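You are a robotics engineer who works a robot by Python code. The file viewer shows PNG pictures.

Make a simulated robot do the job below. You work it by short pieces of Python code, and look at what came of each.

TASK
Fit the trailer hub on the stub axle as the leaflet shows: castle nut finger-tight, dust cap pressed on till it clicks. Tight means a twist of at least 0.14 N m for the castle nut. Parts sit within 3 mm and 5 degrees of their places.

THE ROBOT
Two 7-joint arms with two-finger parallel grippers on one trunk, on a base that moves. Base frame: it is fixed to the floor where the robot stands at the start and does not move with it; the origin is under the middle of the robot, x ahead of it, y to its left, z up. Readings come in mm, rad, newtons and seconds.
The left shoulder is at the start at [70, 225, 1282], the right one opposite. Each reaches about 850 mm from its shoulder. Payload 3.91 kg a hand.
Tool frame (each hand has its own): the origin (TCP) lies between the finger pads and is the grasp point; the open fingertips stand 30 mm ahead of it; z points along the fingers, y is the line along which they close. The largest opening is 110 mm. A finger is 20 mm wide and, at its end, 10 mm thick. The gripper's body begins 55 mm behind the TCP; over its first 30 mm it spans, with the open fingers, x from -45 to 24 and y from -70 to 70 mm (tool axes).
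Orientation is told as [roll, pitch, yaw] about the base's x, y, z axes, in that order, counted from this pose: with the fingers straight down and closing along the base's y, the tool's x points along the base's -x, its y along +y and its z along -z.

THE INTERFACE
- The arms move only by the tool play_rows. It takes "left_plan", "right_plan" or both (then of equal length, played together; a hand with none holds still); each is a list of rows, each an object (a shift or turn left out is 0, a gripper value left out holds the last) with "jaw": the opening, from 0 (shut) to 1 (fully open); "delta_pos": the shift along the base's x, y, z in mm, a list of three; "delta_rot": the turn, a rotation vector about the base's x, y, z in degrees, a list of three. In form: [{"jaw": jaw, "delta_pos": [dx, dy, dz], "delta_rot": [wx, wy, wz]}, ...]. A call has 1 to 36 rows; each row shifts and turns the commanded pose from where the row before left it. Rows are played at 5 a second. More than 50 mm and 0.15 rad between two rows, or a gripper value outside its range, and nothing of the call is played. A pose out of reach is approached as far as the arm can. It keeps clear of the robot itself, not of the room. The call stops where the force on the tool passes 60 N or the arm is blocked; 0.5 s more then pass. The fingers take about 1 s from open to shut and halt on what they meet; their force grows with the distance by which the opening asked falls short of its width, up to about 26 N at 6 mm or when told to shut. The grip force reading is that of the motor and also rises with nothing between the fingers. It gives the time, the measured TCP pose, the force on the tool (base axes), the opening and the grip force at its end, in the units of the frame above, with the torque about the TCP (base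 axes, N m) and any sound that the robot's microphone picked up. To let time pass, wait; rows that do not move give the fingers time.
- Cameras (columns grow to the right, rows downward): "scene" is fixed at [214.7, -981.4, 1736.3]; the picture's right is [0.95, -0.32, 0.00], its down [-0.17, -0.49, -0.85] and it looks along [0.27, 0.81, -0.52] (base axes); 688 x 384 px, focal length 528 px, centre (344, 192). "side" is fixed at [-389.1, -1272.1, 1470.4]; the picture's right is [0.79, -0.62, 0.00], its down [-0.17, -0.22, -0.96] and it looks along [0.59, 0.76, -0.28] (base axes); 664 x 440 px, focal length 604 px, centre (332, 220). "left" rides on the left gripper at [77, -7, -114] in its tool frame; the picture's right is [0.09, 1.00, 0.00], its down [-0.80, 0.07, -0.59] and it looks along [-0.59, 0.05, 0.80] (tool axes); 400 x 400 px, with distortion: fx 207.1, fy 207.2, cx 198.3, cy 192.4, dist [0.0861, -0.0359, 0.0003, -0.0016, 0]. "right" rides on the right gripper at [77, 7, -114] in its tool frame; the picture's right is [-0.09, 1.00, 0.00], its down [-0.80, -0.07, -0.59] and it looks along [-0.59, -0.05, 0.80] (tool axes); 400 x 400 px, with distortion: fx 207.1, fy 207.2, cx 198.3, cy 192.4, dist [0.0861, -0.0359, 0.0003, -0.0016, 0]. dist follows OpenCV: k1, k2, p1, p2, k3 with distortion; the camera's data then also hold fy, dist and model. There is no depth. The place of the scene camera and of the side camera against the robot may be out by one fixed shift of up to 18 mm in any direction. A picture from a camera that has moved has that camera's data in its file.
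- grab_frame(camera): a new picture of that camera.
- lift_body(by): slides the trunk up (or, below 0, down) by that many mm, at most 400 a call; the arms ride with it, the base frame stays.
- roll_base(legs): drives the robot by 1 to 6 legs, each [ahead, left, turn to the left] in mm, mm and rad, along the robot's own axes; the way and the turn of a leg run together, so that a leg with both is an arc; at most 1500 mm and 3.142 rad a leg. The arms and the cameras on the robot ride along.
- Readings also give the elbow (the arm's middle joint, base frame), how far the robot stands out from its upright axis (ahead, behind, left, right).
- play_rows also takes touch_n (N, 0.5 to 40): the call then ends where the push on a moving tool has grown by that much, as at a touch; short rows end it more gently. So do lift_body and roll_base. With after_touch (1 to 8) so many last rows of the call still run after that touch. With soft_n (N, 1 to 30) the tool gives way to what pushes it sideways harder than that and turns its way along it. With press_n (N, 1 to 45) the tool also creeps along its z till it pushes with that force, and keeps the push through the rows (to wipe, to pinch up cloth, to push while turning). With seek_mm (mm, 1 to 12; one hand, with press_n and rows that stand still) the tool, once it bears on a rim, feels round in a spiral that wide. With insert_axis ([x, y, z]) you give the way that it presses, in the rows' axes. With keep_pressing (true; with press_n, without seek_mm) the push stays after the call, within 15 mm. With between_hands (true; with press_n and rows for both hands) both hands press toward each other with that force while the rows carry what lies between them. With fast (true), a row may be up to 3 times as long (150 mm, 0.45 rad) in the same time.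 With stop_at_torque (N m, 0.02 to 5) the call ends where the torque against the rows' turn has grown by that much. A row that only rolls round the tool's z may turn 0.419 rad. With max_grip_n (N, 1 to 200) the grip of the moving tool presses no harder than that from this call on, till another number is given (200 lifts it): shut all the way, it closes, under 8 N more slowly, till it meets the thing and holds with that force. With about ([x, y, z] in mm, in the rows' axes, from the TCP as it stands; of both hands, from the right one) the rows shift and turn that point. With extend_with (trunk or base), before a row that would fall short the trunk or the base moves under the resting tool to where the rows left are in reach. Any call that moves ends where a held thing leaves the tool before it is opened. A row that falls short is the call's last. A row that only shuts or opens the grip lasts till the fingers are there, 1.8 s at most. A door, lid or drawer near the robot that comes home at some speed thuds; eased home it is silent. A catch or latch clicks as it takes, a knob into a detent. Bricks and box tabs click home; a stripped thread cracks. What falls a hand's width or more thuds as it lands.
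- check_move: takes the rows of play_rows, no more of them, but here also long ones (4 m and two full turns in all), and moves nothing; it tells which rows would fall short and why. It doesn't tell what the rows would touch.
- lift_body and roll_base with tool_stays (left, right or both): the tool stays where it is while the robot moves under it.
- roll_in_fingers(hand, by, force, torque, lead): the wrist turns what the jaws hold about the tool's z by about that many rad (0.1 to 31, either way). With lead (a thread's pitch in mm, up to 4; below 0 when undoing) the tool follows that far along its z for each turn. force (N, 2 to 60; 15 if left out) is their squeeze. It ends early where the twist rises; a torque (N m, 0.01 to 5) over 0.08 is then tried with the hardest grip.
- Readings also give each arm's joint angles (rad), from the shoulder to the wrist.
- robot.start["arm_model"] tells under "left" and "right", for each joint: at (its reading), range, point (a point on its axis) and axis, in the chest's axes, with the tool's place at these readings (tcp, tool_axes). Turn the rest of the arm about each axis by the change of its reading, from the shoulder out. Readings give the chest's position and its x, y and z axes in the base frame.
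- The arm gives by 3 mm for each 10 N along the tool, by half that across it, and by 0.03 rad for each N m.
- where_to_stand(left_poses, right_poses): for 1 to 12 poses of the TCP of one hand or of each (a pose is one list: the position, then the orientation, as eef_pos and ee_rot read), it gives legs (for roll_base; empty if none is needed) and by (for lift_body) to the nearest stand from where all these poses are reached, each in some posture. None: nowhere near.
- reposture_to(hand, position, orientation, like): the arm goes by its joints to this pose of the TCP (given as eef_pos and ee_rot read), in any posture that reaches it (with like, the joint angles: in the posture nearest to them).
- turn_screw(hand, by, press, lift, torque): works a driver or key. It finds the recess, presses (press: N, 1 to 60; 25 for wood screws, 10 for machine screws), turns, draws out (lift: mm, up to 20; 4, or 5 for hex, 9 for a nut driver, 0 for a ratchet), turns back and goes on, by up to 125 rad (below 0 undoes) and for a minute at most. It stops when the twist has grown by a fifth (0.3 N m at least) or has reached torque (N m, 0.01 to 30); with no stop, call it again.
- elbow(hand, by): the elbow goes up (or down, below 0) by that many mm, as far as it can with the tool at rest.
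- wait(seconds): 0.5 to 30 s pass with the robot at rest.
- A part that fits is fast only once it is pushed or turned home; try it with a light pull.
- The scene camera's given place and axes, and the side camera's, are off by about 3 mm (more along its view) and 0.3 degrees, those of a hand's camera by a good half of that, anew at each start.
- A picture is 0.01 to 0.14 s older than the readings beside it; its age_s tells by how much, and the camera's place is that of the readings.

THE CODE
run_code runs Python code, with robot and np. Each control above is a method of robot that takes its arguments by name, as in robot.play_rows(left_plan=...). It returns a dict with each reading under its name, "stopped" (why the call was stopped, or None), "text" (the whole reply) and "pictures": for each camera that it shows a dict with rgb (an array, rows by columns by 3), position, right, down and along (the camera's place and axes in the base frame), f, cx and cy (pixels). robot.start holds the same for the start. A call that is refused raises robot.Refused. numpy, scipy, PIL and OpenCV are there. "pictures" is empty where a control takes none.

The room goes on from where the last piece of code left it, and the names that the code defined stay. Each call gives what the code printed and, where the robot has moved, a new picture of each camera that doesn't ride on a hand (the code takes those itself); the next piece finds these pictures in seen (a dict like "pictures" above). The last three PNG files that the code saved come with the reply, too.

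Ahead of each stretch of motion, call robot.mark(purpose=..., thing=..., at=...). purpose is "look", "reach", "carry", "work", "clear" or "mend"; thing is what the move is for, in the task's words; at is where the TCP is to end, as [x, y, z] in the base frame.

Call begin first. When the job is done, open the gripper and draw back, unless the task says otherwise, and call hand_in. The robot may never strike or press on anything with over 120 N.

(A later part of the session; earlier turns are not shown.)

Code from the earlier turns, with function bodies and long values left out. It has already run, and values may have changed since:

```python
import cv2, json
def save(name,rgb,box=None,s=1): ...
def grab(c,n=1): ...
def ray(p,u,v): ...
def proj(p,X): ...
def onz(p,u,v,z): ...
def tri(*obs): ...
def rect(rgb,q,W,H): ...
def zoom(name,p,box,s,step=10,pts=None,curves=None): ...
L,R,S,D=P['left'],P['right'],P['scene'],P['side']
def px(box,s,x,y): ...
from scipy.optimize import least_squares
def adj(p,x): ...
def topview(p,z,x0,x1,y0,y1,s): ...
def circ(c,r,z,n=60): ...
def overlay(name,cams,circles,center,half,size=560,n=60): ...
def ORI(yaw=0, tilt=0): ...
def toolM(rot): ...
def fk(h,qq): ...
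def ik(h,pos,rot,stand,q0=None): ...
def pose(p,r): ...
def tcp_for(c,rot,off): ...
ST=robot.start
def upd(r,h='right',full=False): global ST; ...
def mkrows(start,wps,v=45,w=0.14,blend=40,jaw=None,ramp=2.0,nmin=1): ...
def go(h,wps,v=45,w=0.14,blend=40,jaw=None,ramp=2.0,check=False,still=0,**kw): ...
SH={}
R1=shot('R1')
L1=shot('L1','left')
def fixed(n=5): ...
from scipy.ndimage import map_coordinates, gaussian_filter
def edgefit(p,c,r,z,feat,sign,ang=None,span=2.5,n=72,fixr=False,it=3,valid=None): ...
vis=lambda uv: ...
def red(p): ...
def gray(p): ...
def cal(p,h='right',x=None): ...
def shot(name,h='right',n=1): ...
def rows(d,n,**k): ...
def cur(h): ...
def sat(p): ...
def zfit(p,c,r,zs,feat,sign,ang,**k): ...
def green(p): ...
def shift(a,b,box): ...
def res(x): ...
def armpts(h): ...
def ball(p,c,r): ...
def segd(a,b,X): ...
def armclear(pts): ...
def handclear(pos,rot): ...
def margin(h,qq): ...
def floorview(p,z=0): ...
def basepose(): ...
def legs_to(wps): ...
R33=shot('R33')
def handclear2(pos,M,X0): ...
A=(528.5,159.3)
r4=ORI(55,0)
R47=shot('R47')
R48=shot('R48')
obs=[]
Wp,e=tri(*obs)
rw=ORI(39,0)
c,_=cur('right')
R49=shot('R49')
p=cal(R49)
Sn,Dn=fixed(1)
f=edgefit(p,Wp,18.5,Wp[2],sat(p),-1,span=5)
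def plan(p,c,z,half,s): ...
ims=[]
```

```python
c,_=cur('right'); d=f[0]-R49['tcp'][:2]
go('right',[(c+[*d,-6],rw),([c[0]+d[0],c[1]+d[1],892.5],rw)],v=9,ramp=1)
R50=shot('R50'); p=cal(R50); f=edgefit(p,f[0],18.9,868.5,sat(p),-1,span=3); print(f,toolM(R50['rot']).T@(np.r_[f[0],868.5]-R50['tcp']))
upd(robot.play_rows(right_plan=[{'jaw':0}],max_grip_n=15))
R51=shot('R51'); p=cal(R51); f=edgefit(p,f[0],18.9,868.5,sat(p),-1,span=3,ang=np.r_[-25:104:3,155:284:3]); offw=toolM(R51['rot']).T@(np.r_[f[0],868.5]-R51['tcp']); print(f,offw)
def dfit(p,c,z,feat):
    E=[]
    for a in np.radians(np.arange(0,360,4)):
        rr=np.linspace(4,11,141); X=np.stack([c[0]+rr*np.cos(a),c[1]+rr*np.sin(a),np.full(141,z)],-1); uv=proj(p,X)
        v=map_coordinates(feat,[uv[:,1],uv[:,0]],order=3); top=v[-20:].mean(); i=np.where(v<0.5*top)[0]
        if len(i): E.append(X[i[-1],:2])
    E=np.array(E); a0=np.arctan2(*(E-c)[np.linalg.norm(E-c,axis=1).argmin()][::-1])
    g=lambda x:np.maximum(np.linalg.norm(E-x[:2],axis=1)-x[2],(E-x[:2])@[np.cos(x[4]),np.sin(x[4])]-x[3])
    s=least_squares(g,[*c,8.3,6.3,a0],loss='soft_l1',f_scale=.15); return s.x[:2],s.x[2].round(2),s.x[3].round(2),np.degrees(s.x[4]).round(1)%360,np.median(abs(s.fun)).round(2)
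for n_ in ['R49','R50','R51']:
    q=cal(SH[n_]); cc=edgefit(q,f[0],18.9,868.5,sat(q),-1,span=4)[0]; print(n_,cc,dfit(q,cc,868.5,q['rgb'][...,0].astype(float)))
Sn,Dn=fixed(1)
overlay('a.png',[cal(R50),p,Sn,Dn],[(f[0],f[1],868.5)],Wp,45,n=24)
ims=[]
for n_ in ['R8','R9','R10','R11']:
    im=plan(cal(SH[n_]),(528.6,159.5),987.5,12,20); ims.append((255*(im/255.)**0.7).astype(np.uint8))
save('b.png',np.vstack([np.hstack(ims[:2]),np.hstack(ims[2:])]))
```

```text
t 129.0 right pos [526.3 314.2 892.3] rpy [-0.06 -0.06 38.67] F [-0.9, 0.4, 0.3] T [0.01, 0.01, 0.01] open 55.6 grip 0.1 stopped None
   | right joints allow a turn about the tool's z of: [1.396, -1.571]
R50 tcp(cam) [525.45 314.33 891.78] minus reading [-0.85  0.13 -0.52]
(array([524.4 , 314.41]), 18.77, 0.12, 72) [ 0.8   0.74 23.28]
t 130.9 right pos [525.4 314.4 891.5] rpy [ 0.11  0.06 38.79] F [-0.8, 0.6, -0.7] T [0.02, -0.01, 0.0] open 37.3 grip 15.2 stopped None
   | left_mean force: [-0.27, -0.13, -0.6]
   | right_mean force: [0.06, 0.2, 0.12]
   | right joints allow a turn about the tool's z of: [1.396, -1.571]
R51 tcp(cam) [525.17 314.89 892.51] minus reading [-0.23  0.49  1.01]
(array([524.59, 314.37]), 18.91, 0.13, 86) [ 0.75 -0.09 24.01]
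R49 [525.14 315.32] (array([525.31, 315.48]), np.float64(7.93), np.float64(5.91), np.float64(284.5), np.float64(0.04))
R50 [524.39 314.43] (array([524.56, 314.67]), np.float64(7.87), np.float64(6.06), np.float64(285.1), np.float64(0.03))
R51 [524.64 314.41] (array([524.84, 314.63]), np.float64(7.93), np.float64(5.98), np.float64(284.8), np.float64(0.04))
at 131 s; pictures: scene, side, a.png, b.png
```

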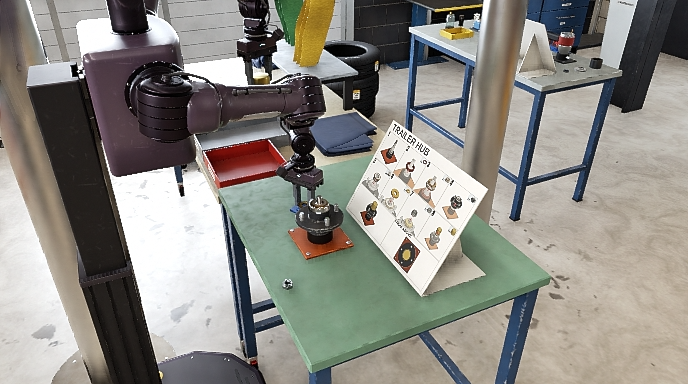

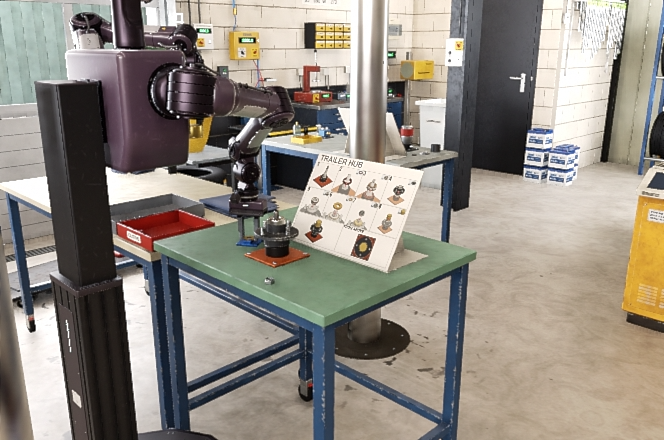

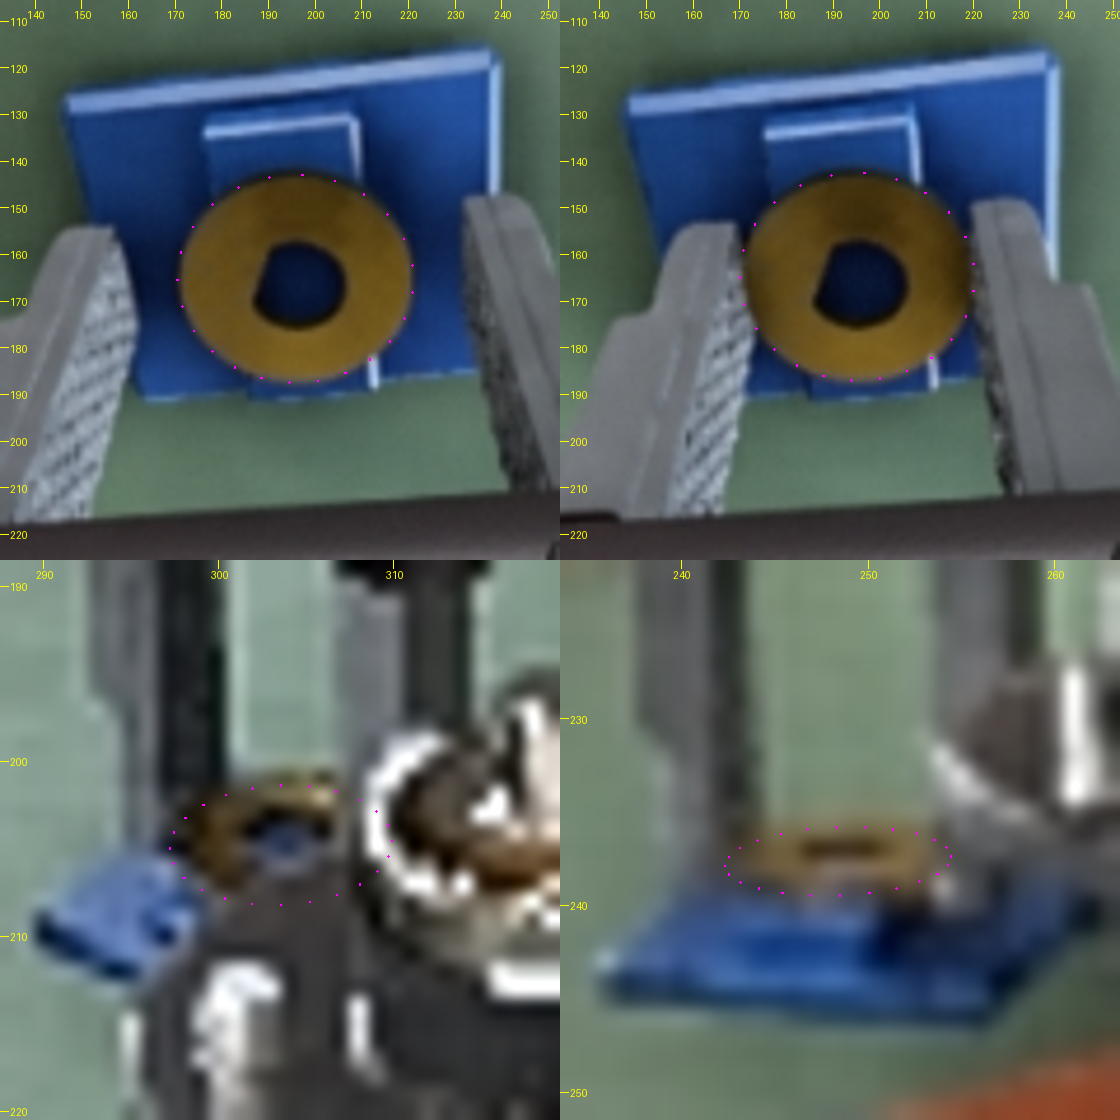

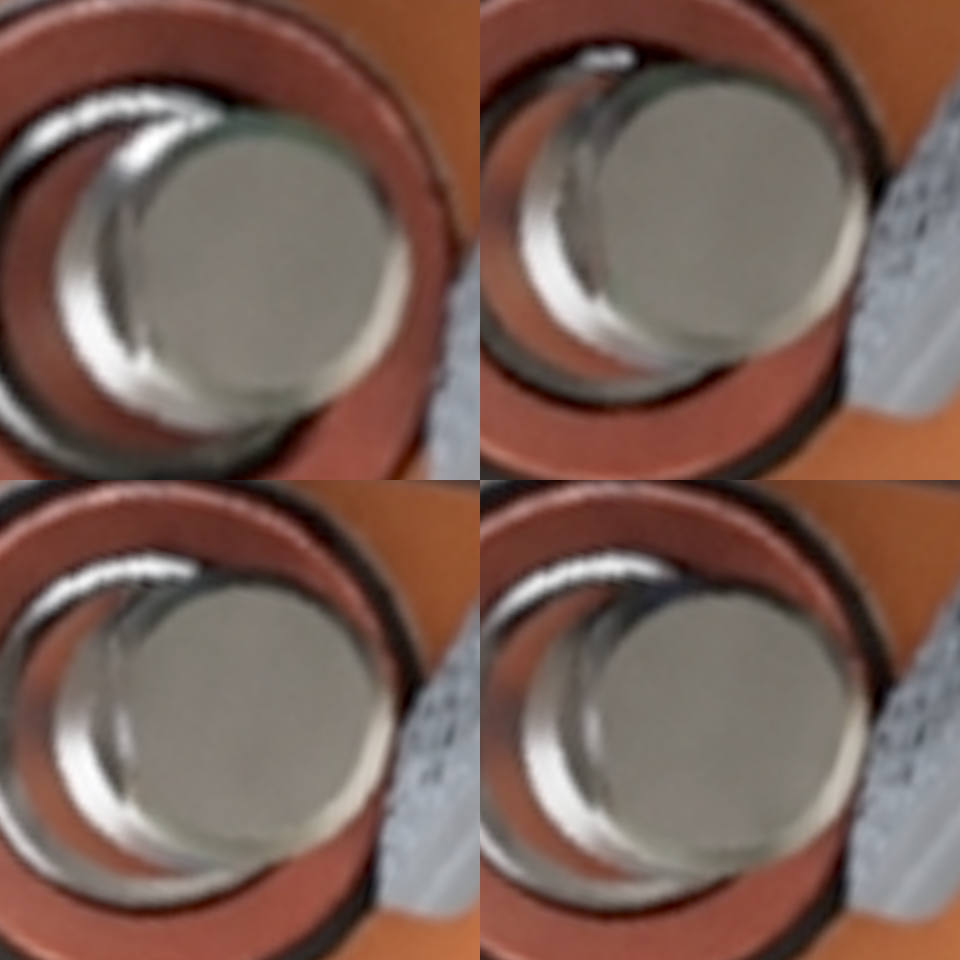

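```python
A=(528.4,159.8); r5=ORI(301.2,0); hi=tcp_for((*A,1000),r5,(0.75,0,24)); c,_=cur('right')
wp=[(c+[0,0,22],rw),([c[0],c[1]-10,1048],ORI(160)),([hi[0],hi[1],1048],ORI(288)),(hi,r5)]
rw_=mkrows(cur('right'),wp,v=30,w=0.148,blend=[10,50,12],ramp=1); print(len(rw_)); t=robot.check_move(right_plan=rw_[:36])['text']; print(t)
if t.startswith('every') and len(rw_)<=36:
    robot.mark(purpose='carry',thing='washer',at=[hi[0],hi[1],1001])
    r=upd(robot.play_rows(right_plan=rw_))
    R52=shot('R52'); p=cal(R52); zw=R52['tcp'][2]-24
    f=edgefit(p,R52['tcp'],18.9,zw,sat(p),-1,span=3,ang=np.r_[-25:104:3,155:284:3]+262); print(f,toolM(R52['rot']).T@(np.r_[f[0],zw]-R52['tcp']))
    Sn,Dn=fixed(1)
    overlay('a.png',[p],[(f[0],18.9,zw),(f[0],6.3,989),(f[0],25.5,963),(f[0],18.63,970.5)],[*A,985],45,n=40,size=1000)
    overlay('b.png',[Sn,Dn],[],[*A,985],60,n=20)
```

```text
33
every row is in reach
t 138.0 right pos [ 528.6  159.5 1023.2] rpy [ -0.06  -0.11 -58.79] F [0.4, 0.1, -0.6] T [0.0, 0.0, -0.01] open 37.0 grip 15.5 stopped None
   | right joints allow a turn about the tool's z of: [5.236, -1.047]
R52 tcp(cam) [ 529.14  161.07 1023.26] minus reading [0.54 1.57 0.06]
(array([528.31, 161.41]), 19.37, 0.35, 84) [ 0.77 -0.51 24.  ]
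at 138 s; pictures: scene, side, a.png, b.png
```

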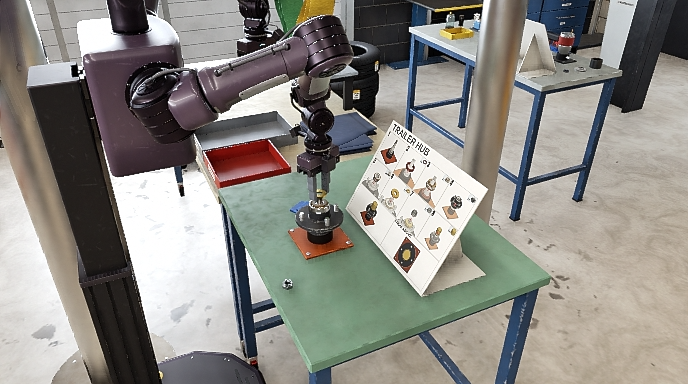

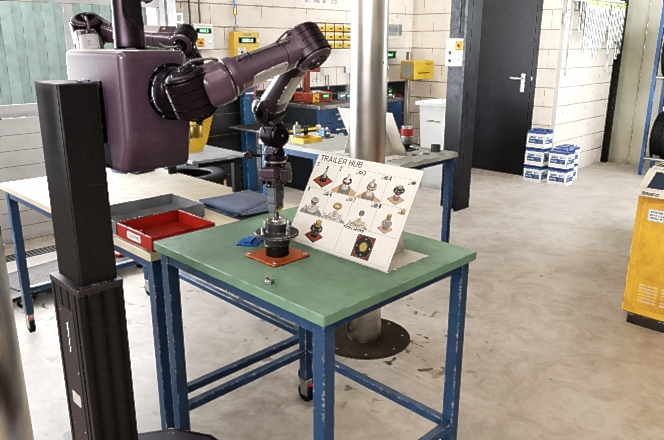

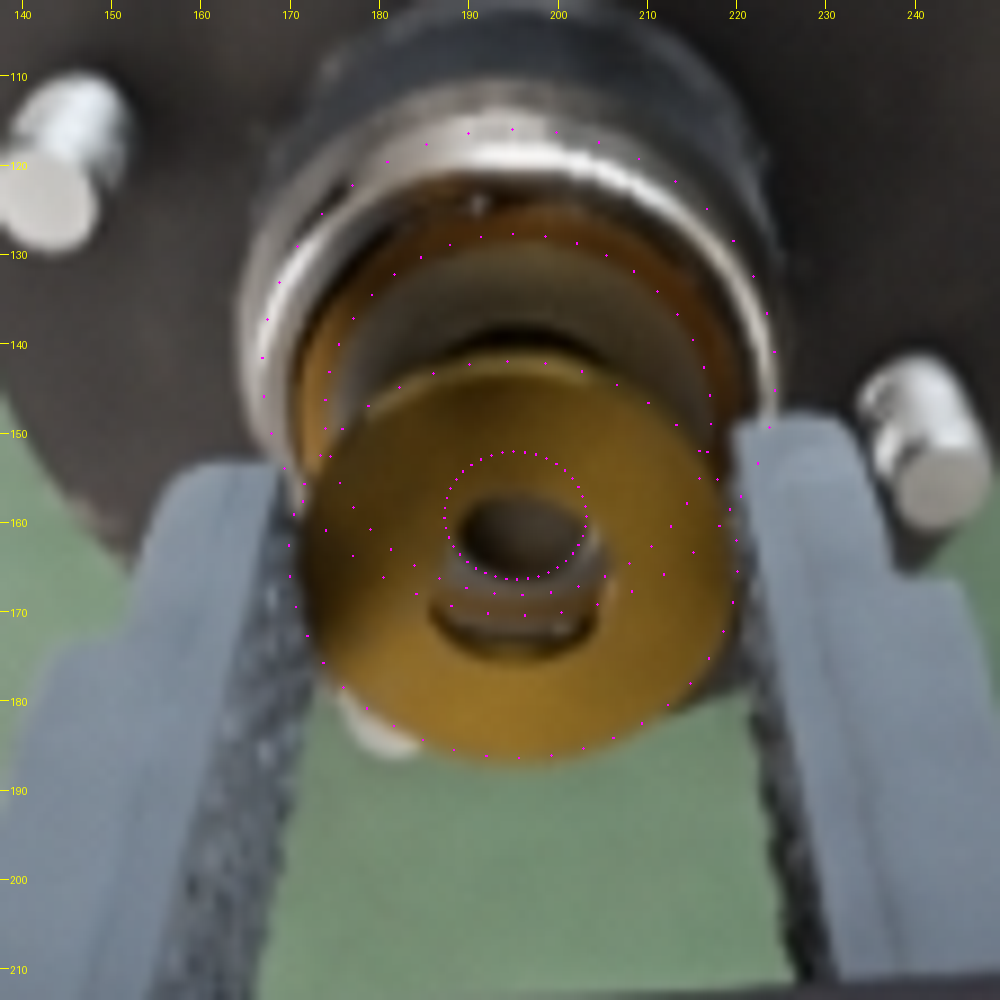

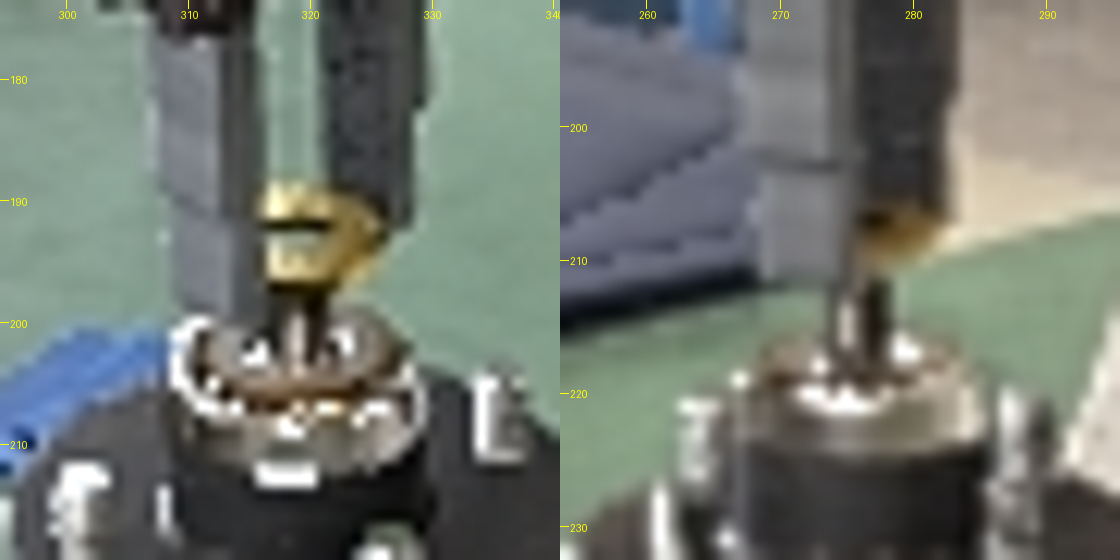

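```python
r=upd(robot.play_rows(right_plan=rows([-0.1,-0.05,-2],2)+rows([0,0,-1.2],7)+rows([0,0,-1.5],9),touch_n=3.5))
R53=shot('R53'); p=cal(R53); zw=R53['tcp'][2]-24; wc=(R53['tcp']+toolM(R53['rot'])@offw)[:2]
Sn,Dn=fixed(1)
overlay('a.png',[p],[(wc,18.9,zw),(wc,6.3,989),(wc,18.63,970.5)],[*A,980],45,n=40,size=1000)
overlay('b.png',[Sn,Dn],[],[*A,985],60,n=20)
```

```text
t 141.2 right pos [ 528.5  159.5 1007. ] rpy [ -0.17   0.   -58.9 ] F [-0.2, 2.3, -1.6] T [0.05, -0.04, 0.0] open 37.0 grip 14.8 stopped stopped in row 14 (right hand): the force on the tool changed by as much as was asked; the commanded pose now lies on the row's line, as far along as the tool got
   | right joints allow a turn about the tool's z of: [5.236, -1.047]
   | stopped in row 14 (right hand): the force on the tool changed by as much as was asked; the commanded pose now lies on the row's line, as far along as the tool got
R53 tcp(cam) [ 528.49  159.68 1006.62] minus reading [-0.01  0.18 -0.38]
at 141 s; pictures: scene, side, a.png, b.png
```

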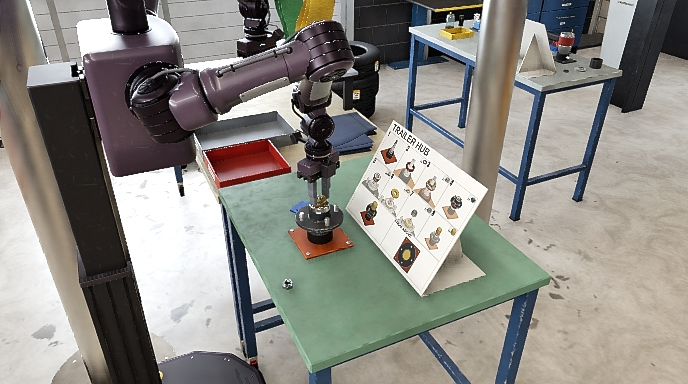

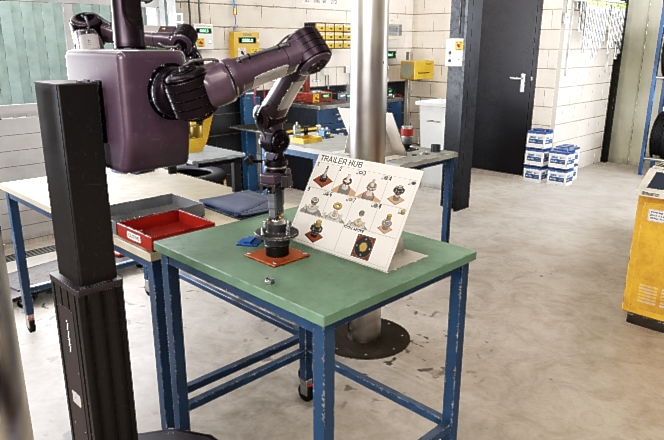

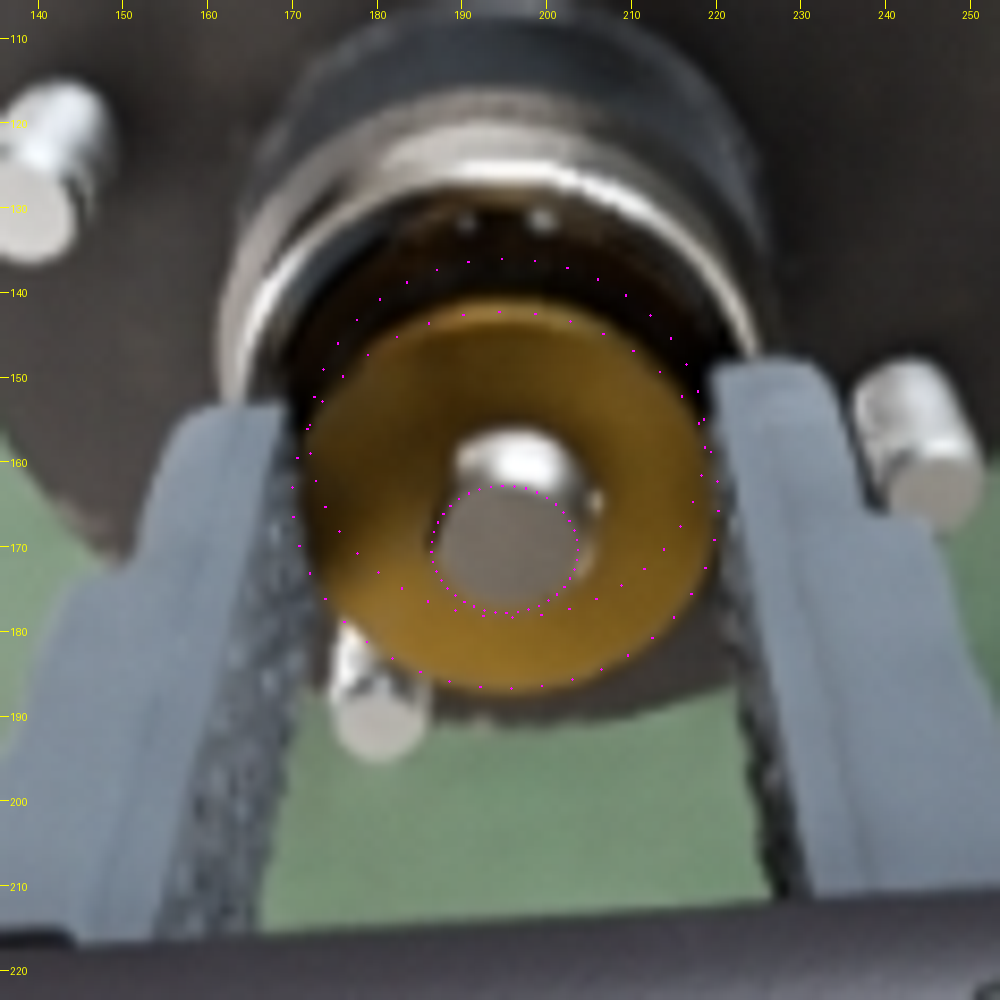

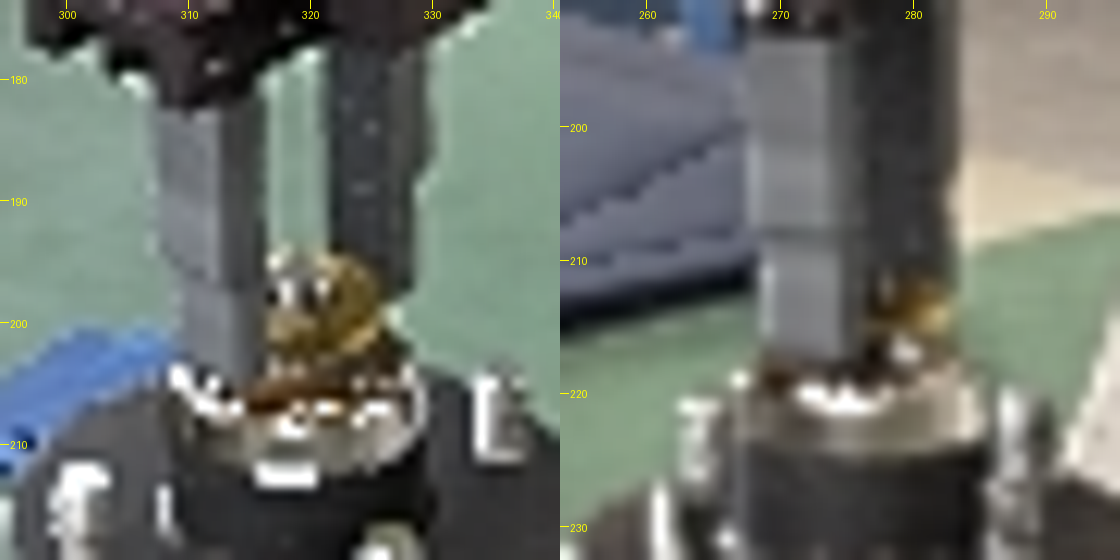

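```python
r=upd(robot.play_rows(right_plan=rows([0,0.25,-1.2],2)+rows([0,0,-1.2],6),touch_n=5))
R54=shot('R54')
if cur('right')[0][2]<1004:
    robot.mark(purpose='clear',thing='washer',at=[528.5,160,1002])
    r=upd(robot.play_rows(right_plan=[{'delta_pos':[0,0,0.7]},{'jaw':50/110}]))
R55=shot('R55'); p=cal(R55); wc=(R55['tcp']+toolM(R55['rot'])@offw)[:2]
Sn,Dn=fixed(1)
overlay('a.png',[cal(R54),p,Sn,Dn],[(wc,18.9,973.5)],[*A,975],40,n=24)
obs=[]
for n_,z in [('R3',864),('R44',864),('R1',864),('R7',864)]:
    obs.append(plan(cal(SH[n_]),(400,1),z,20,10))
save('b.png',np.vstack([np.hstack(obs[:2]),np.hstack(obs[2:])]))
```

```text
t 143.4 right pos [ 529.6  159.7 1000.9] rpy [ -0.23  -0.06 -59.01] F [0.0, -0.9, -0.4] T [0.01, 0.0, 0.03] open 37.0 grip 14.9 stopped stopped in row 8 (right hand): the force on the tool changed by as much as was asked; the commanded pose now lies on the row's line, as far along as the tool got
   | right joints allow a turn about the tool's z of: [5.236, -1.047]
   | stopped in row 8 (right hand): the force on the tool changed by as much as was asked; the commanded pose now lies on the row's line, as far along as the tool got
R54 tcp(cam) [ 528.71  159.35 1001.01] minus reading [-0.89 -0.35  0.11]
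t 145.1 right pos [ 530.1  159.1 1001.8] rpy [  0.17   0.17 -58.96] F [-0.6, 0.5, 0.4] T [-0.03, 0.02, 0.0] open 50.2 grip 0.0 stopped None
   | right joints allow a turn about the tool's z of: [5.236, -1.047]
R55 tcp(cam) [ 529.23  160.39 1001.25] minus reading [-0.87  1.29 -0.55]
at 145 s; pictures: scene, side, a.png, b.png
```

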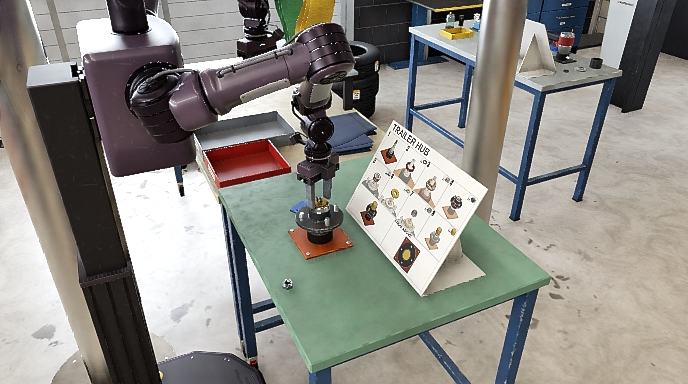

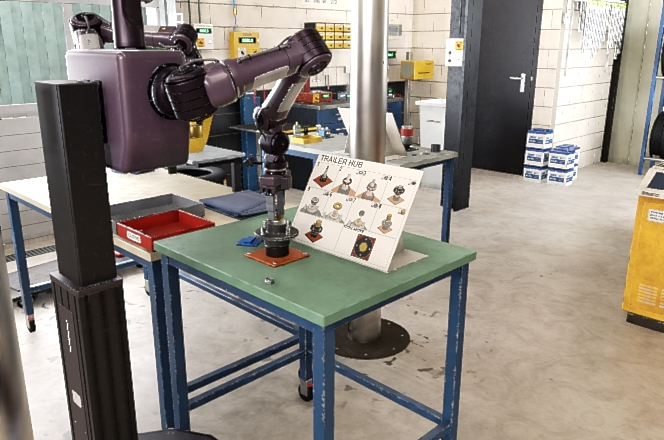

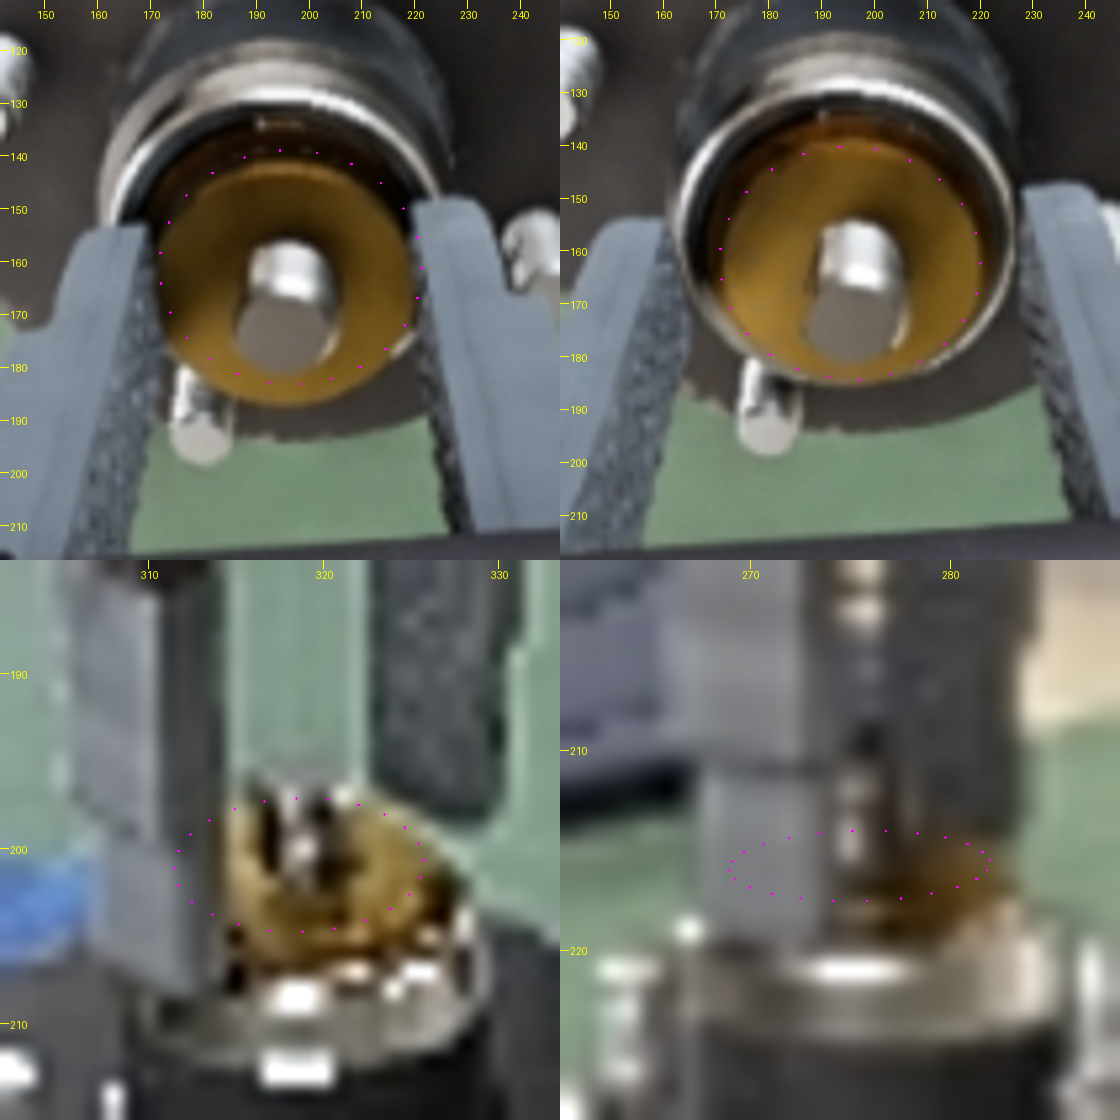

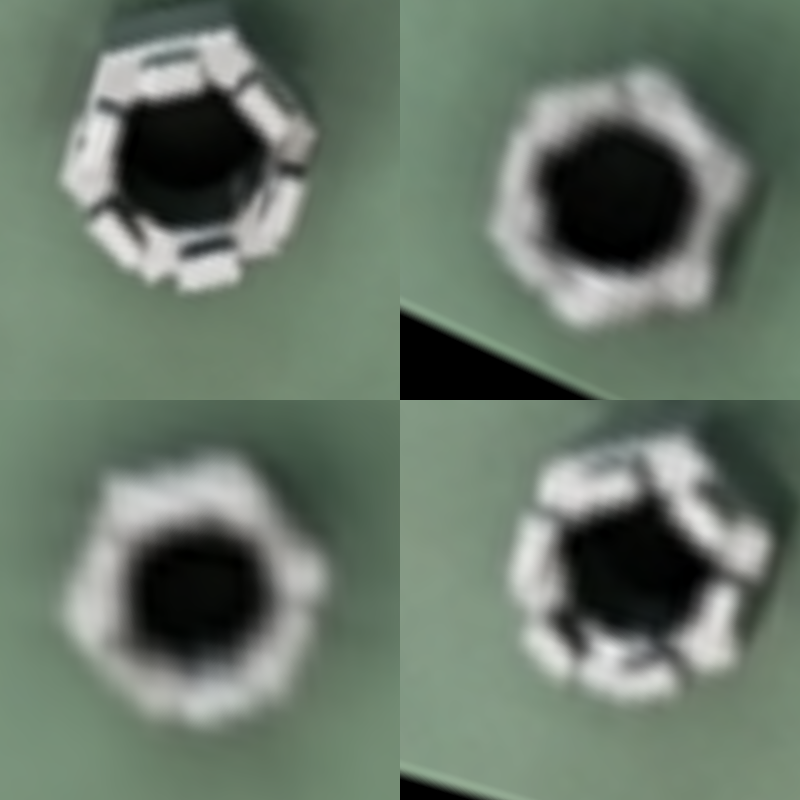

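```python
N=(400.3,1.8); rn=ORI(311,0); c,_=cur('right')
wp=[([c[0],c[1],1048],r5),([*N,1010],rn),([*N,903],rn)]
t=robot.check_move(right_plan=mkrows(cur('right'),wp+[([*N,881],rn)]))['text']; print(t)
if t.startswith('every'):
    robot.mark(purpose='reach',thing='castle nut',at=[*N,882.5])
    r=go('right',wp,blend=[18,40],v=36,jaw=42)
    R56=shot('R56'); p=cal(R56)
    save('a.png',R56['rgb'],(130,100,270,220),7); save('b.png',np.hstack([plan(p,N,z,20,12) for z in (850,862,866)]))
    print(ST['right_joint angles'])
```

```text
every row is in reach
t 148.6 right pos [401.6   2.5 903.7] rpy [ -0.29  -0.17 -48.87] F [0.8, 0.6, -0.4] T [0.03, 0.02, 0.0] open 42.2 grip 0.1 stopped None
   | right joints allow a turn about the tool's z of: [5.76, -0.349]
R56 tcp(cam) [399.47   2.16 903.77] minus reading [-2.13 -0.34  0.07]
[1.443, 0.942, -2.218, 2.175, -0.96, -0.468, -2.628]
at 149 s; pictures: scene, side, a.png, b.png
```

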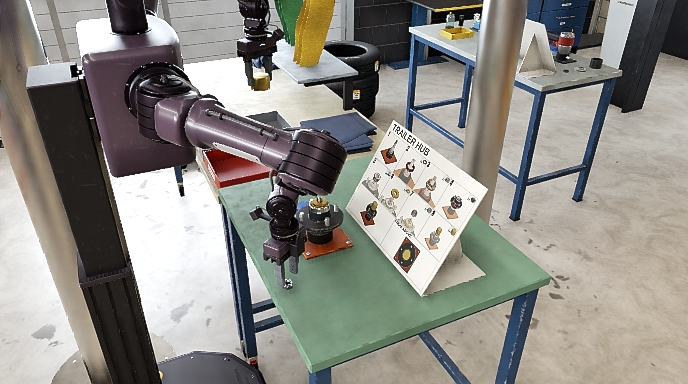

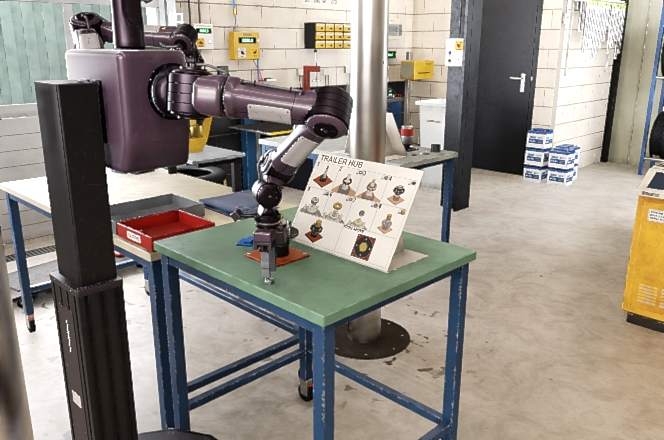

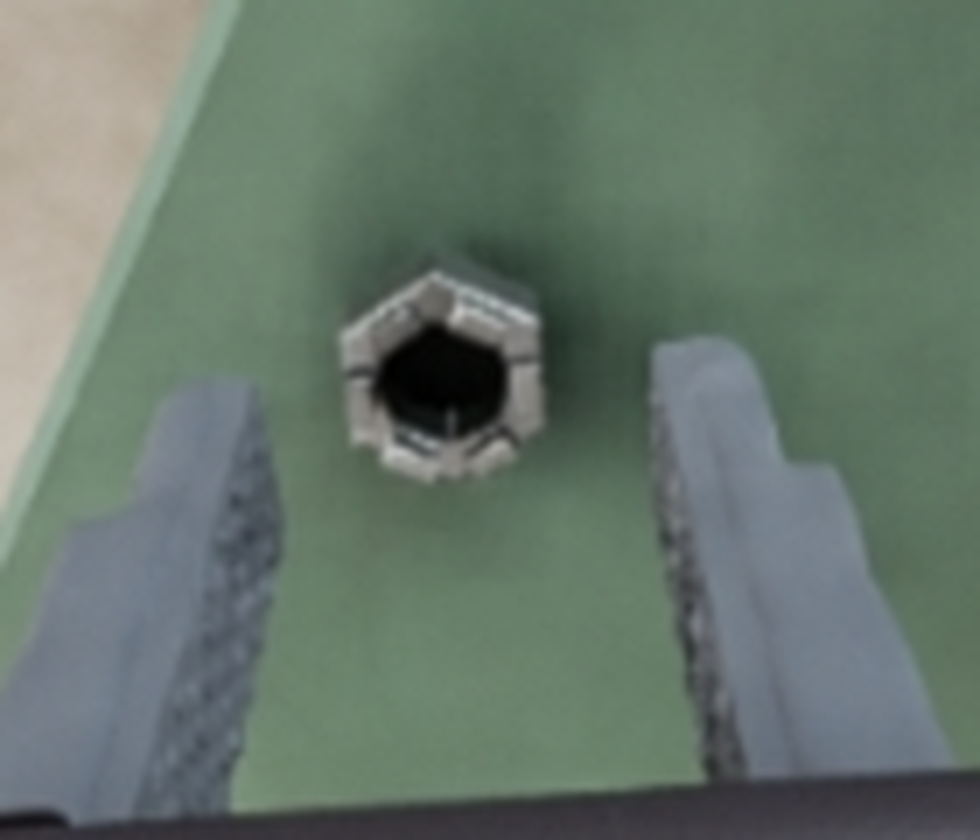

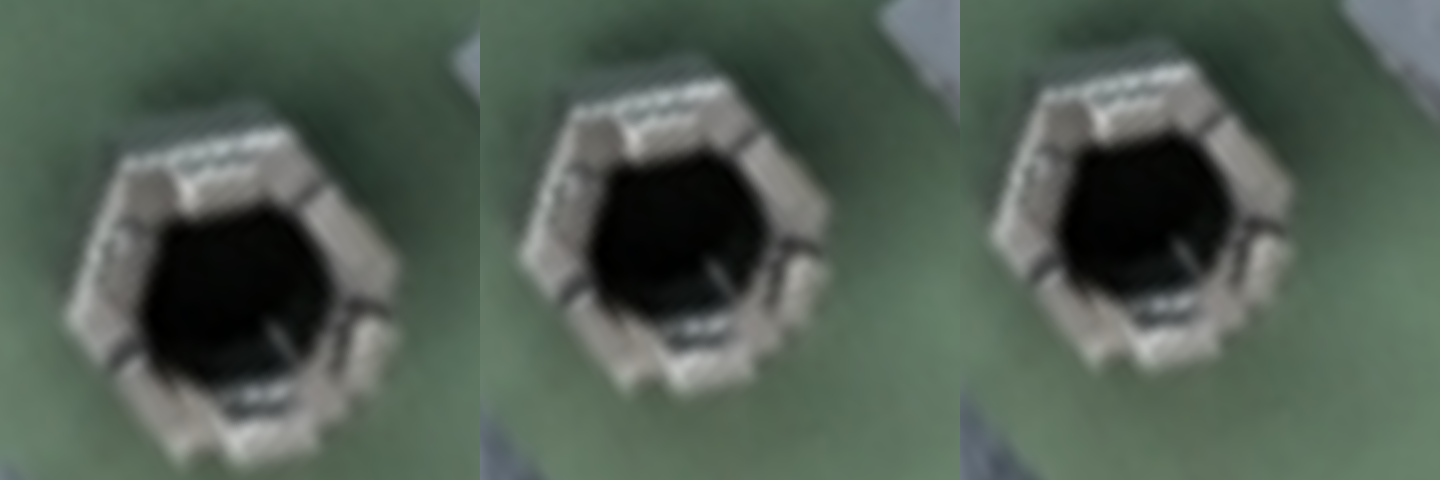

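```python
c,_=cur('right'); d=np.array([397.8,1.2])-R56['tcp'][:2]; rn=ORI(310.3,0)
go('right',[(c+[*d,-8],rn),([c[0]+d[0],c[1]+d[1],882.3],rn)],v=9,ramp=1)
R57=shot('R57'); p=cal(R57)
def hexa(c,z,a0,R_=13.0):
    v=[np.r_[c[0]+R_*np.cos(np.radians(a0+60*i)),c[1]+R_*np.sin(np.radians(a0+60*i)),z] for i in range(7)]
    return np.concatenate([v[i]+np.linspace(0,1,8)[:,None]*(v[i+1]-v[i]) for i in range(6)])
def tips(p):
    M=toolM(p['rot']); w_=p['open']/2; return proj(p,[p['tcp']+M@np.array(o) for o in [(10,w_,30),(-10,w_,30),(10,-w_,30),(-10,-w_,30)]])
zoom('a.png',p,(155,125,235,195),13,pts=tips(p),curves=[proj(p,hexa(R57['tcp'],z,10.3)) for z in (850,859)])
```

```text
t 149.7 right pos [399.    2.5 882.2] rpy [  0.     0.17 -49.9 ] F [-0.1, -0.1, 0.2] T [0.03, 0.02, 0.02] open 42.2 grip 0.2 stopped None
   | right joints allow a turn about the tool's z of: [5.76, -0.349]
R57 tcp(cam) [397.62   2.75 881.87] minus reading [-1.38  0.25 -0.33]
at 150 s; pictures: scene, side, a.png
```

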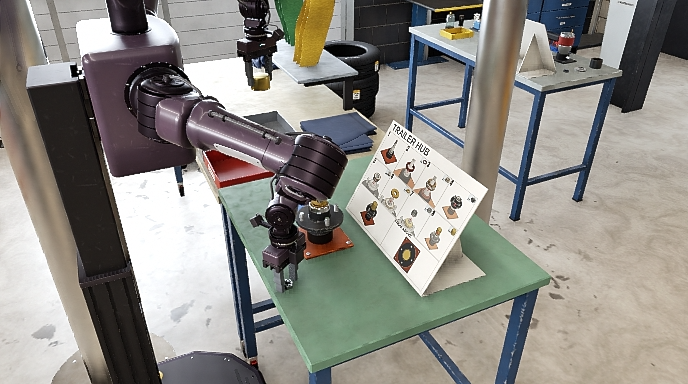

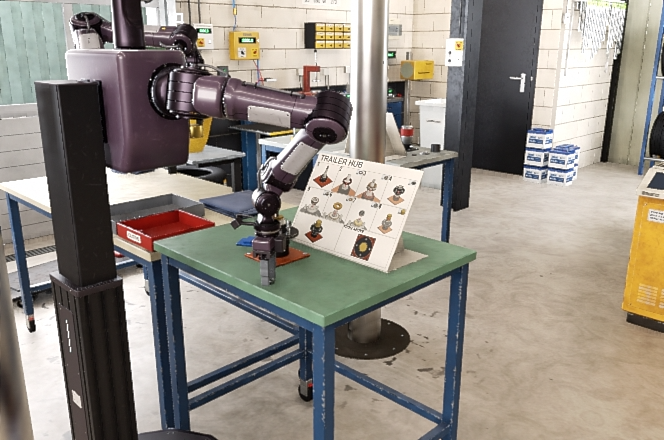

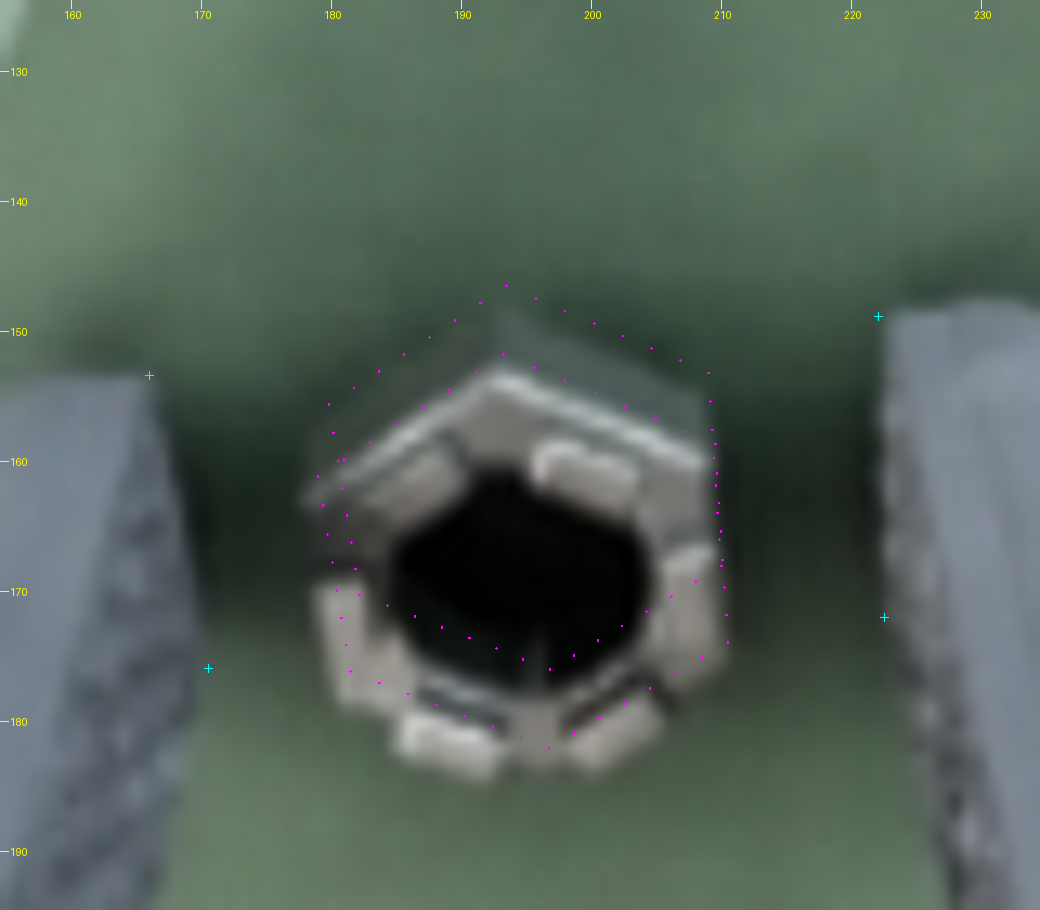

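```python
upd(robot.play_rows(right_plan=[{'delta_pos':[0.4,-0.95,0],'jaw':30/110},{'delta_pos':[0,0,0]},{'jaw':0}],max_grip_n=20))
R58=shot('R58'); p=cal(R58)
zoom('a.png',p,(155,125,235,195),13,pts=tips(p),curves=[proj(p,hexa(R58['tcp'],R58['tcp'][2]-dz,10.3)) for dz in (32,23)])
```

```text
t 151.7 right pos [398.9   1.4 881.9] rpy [  0.    -0.11 -49.73] F [-0.1, 0.6, 0.3] T [0.02, 0.01, -0.03] open 23.5 grip 17.7 stopped None
   | left_mean force: [-0.07, 0.3, -0.72]
   | right_mean force: [-0.13, 0.26, 0.56]
   | right joints allow a turn about the tool's z of: [5.76, -0.349]
R58 tcp(cam) [398.68   1.75 881.55] minus reading [-0.22  0.35 -0.35]
at 152 s; pictures: scene, side, a.png
```

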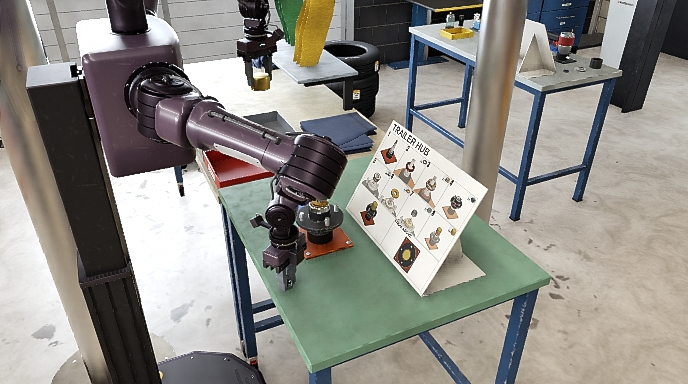

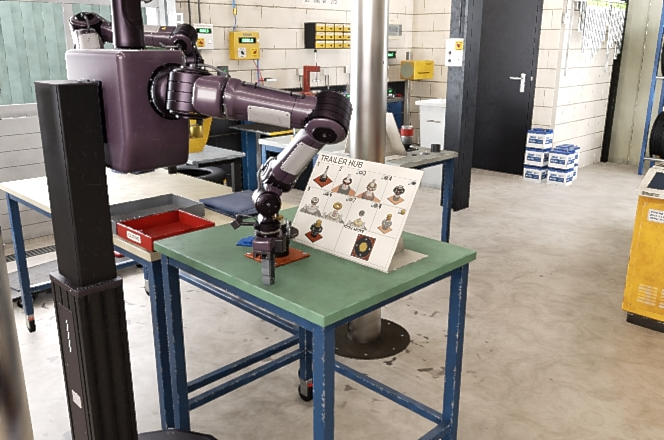

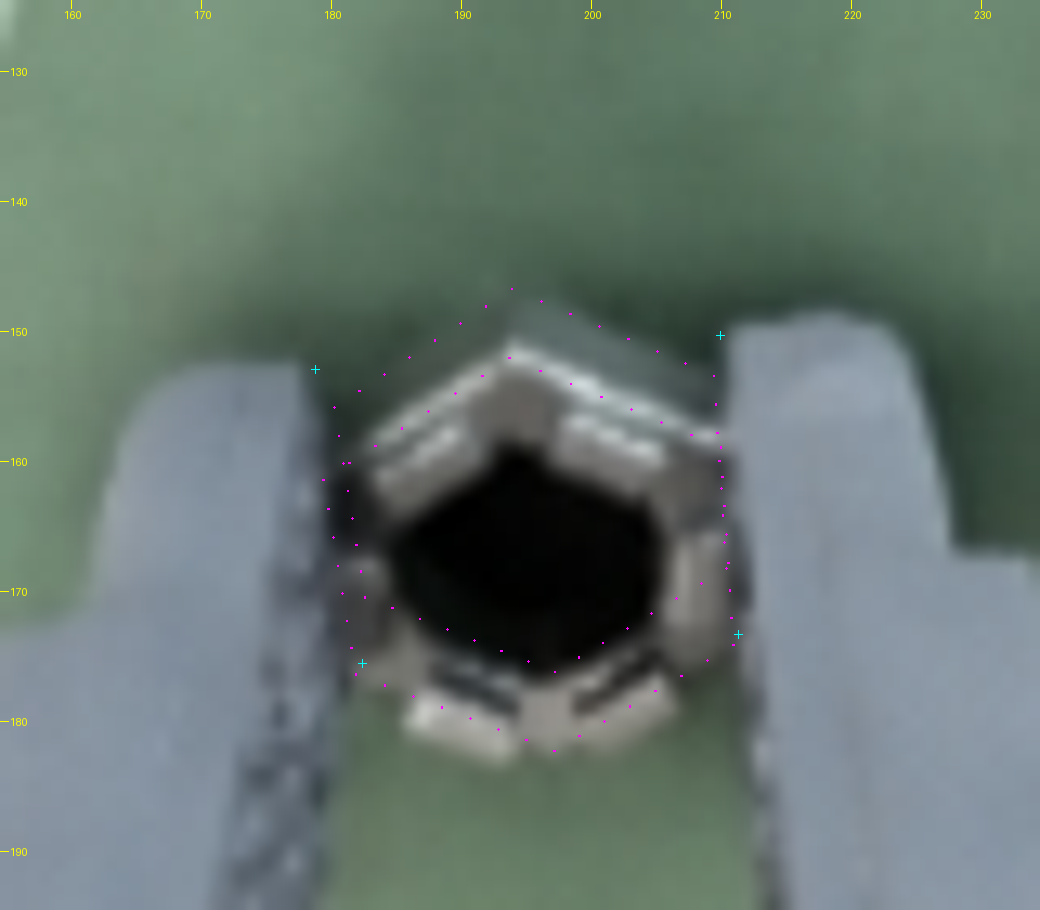

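```python
A=(528.5,160.1); r6=ORI(335,0); c,_=cur('right')
robot.mark(purpose='carry',thing='castle nut',at=[*A,1020])
r=go('right',[([c[0]+12,c[1]+15,1050],rn),([*A,1048],r6),([*A,1027],r6)],blend=[60,11],v=32,ramp=2)
R59=shot('R59'); p=cal(R59); Sn,Dn=fixed(1); nc=R59['tcp']
zoom('a.png',p,(155,110,235,190),13,pts=tips(p),curves=[proj(p,hexa(nc,nc[2]-23,35)),proj(p,circ(nc,18.9,973.7,40)),proj(p,circ(nc,6.3,989,24)),proj(p,circ(nc,25.5,963,40))])
overlay('b.png',[Sn,Dn],[],[*A,985],50,n=20)
```

```text
t 154.9 right pos [ 527.8  158.6 1027.4] rpy [  0.17   0.23 -25.15] F [0.1, -0.2, -1.0] T [-0.01, -0.01, -0.03] open 23.5 grip 18.0 stopped None
   | right joints allow a turn about the tool's z of: [5.76, -0.524]
R59 tcp(cam) [ 527.06  159.34 1026.87] minus reading [-0.74  0.74 -0.53]
at 155 s; pictures: scene, side, a.png, b.png
```

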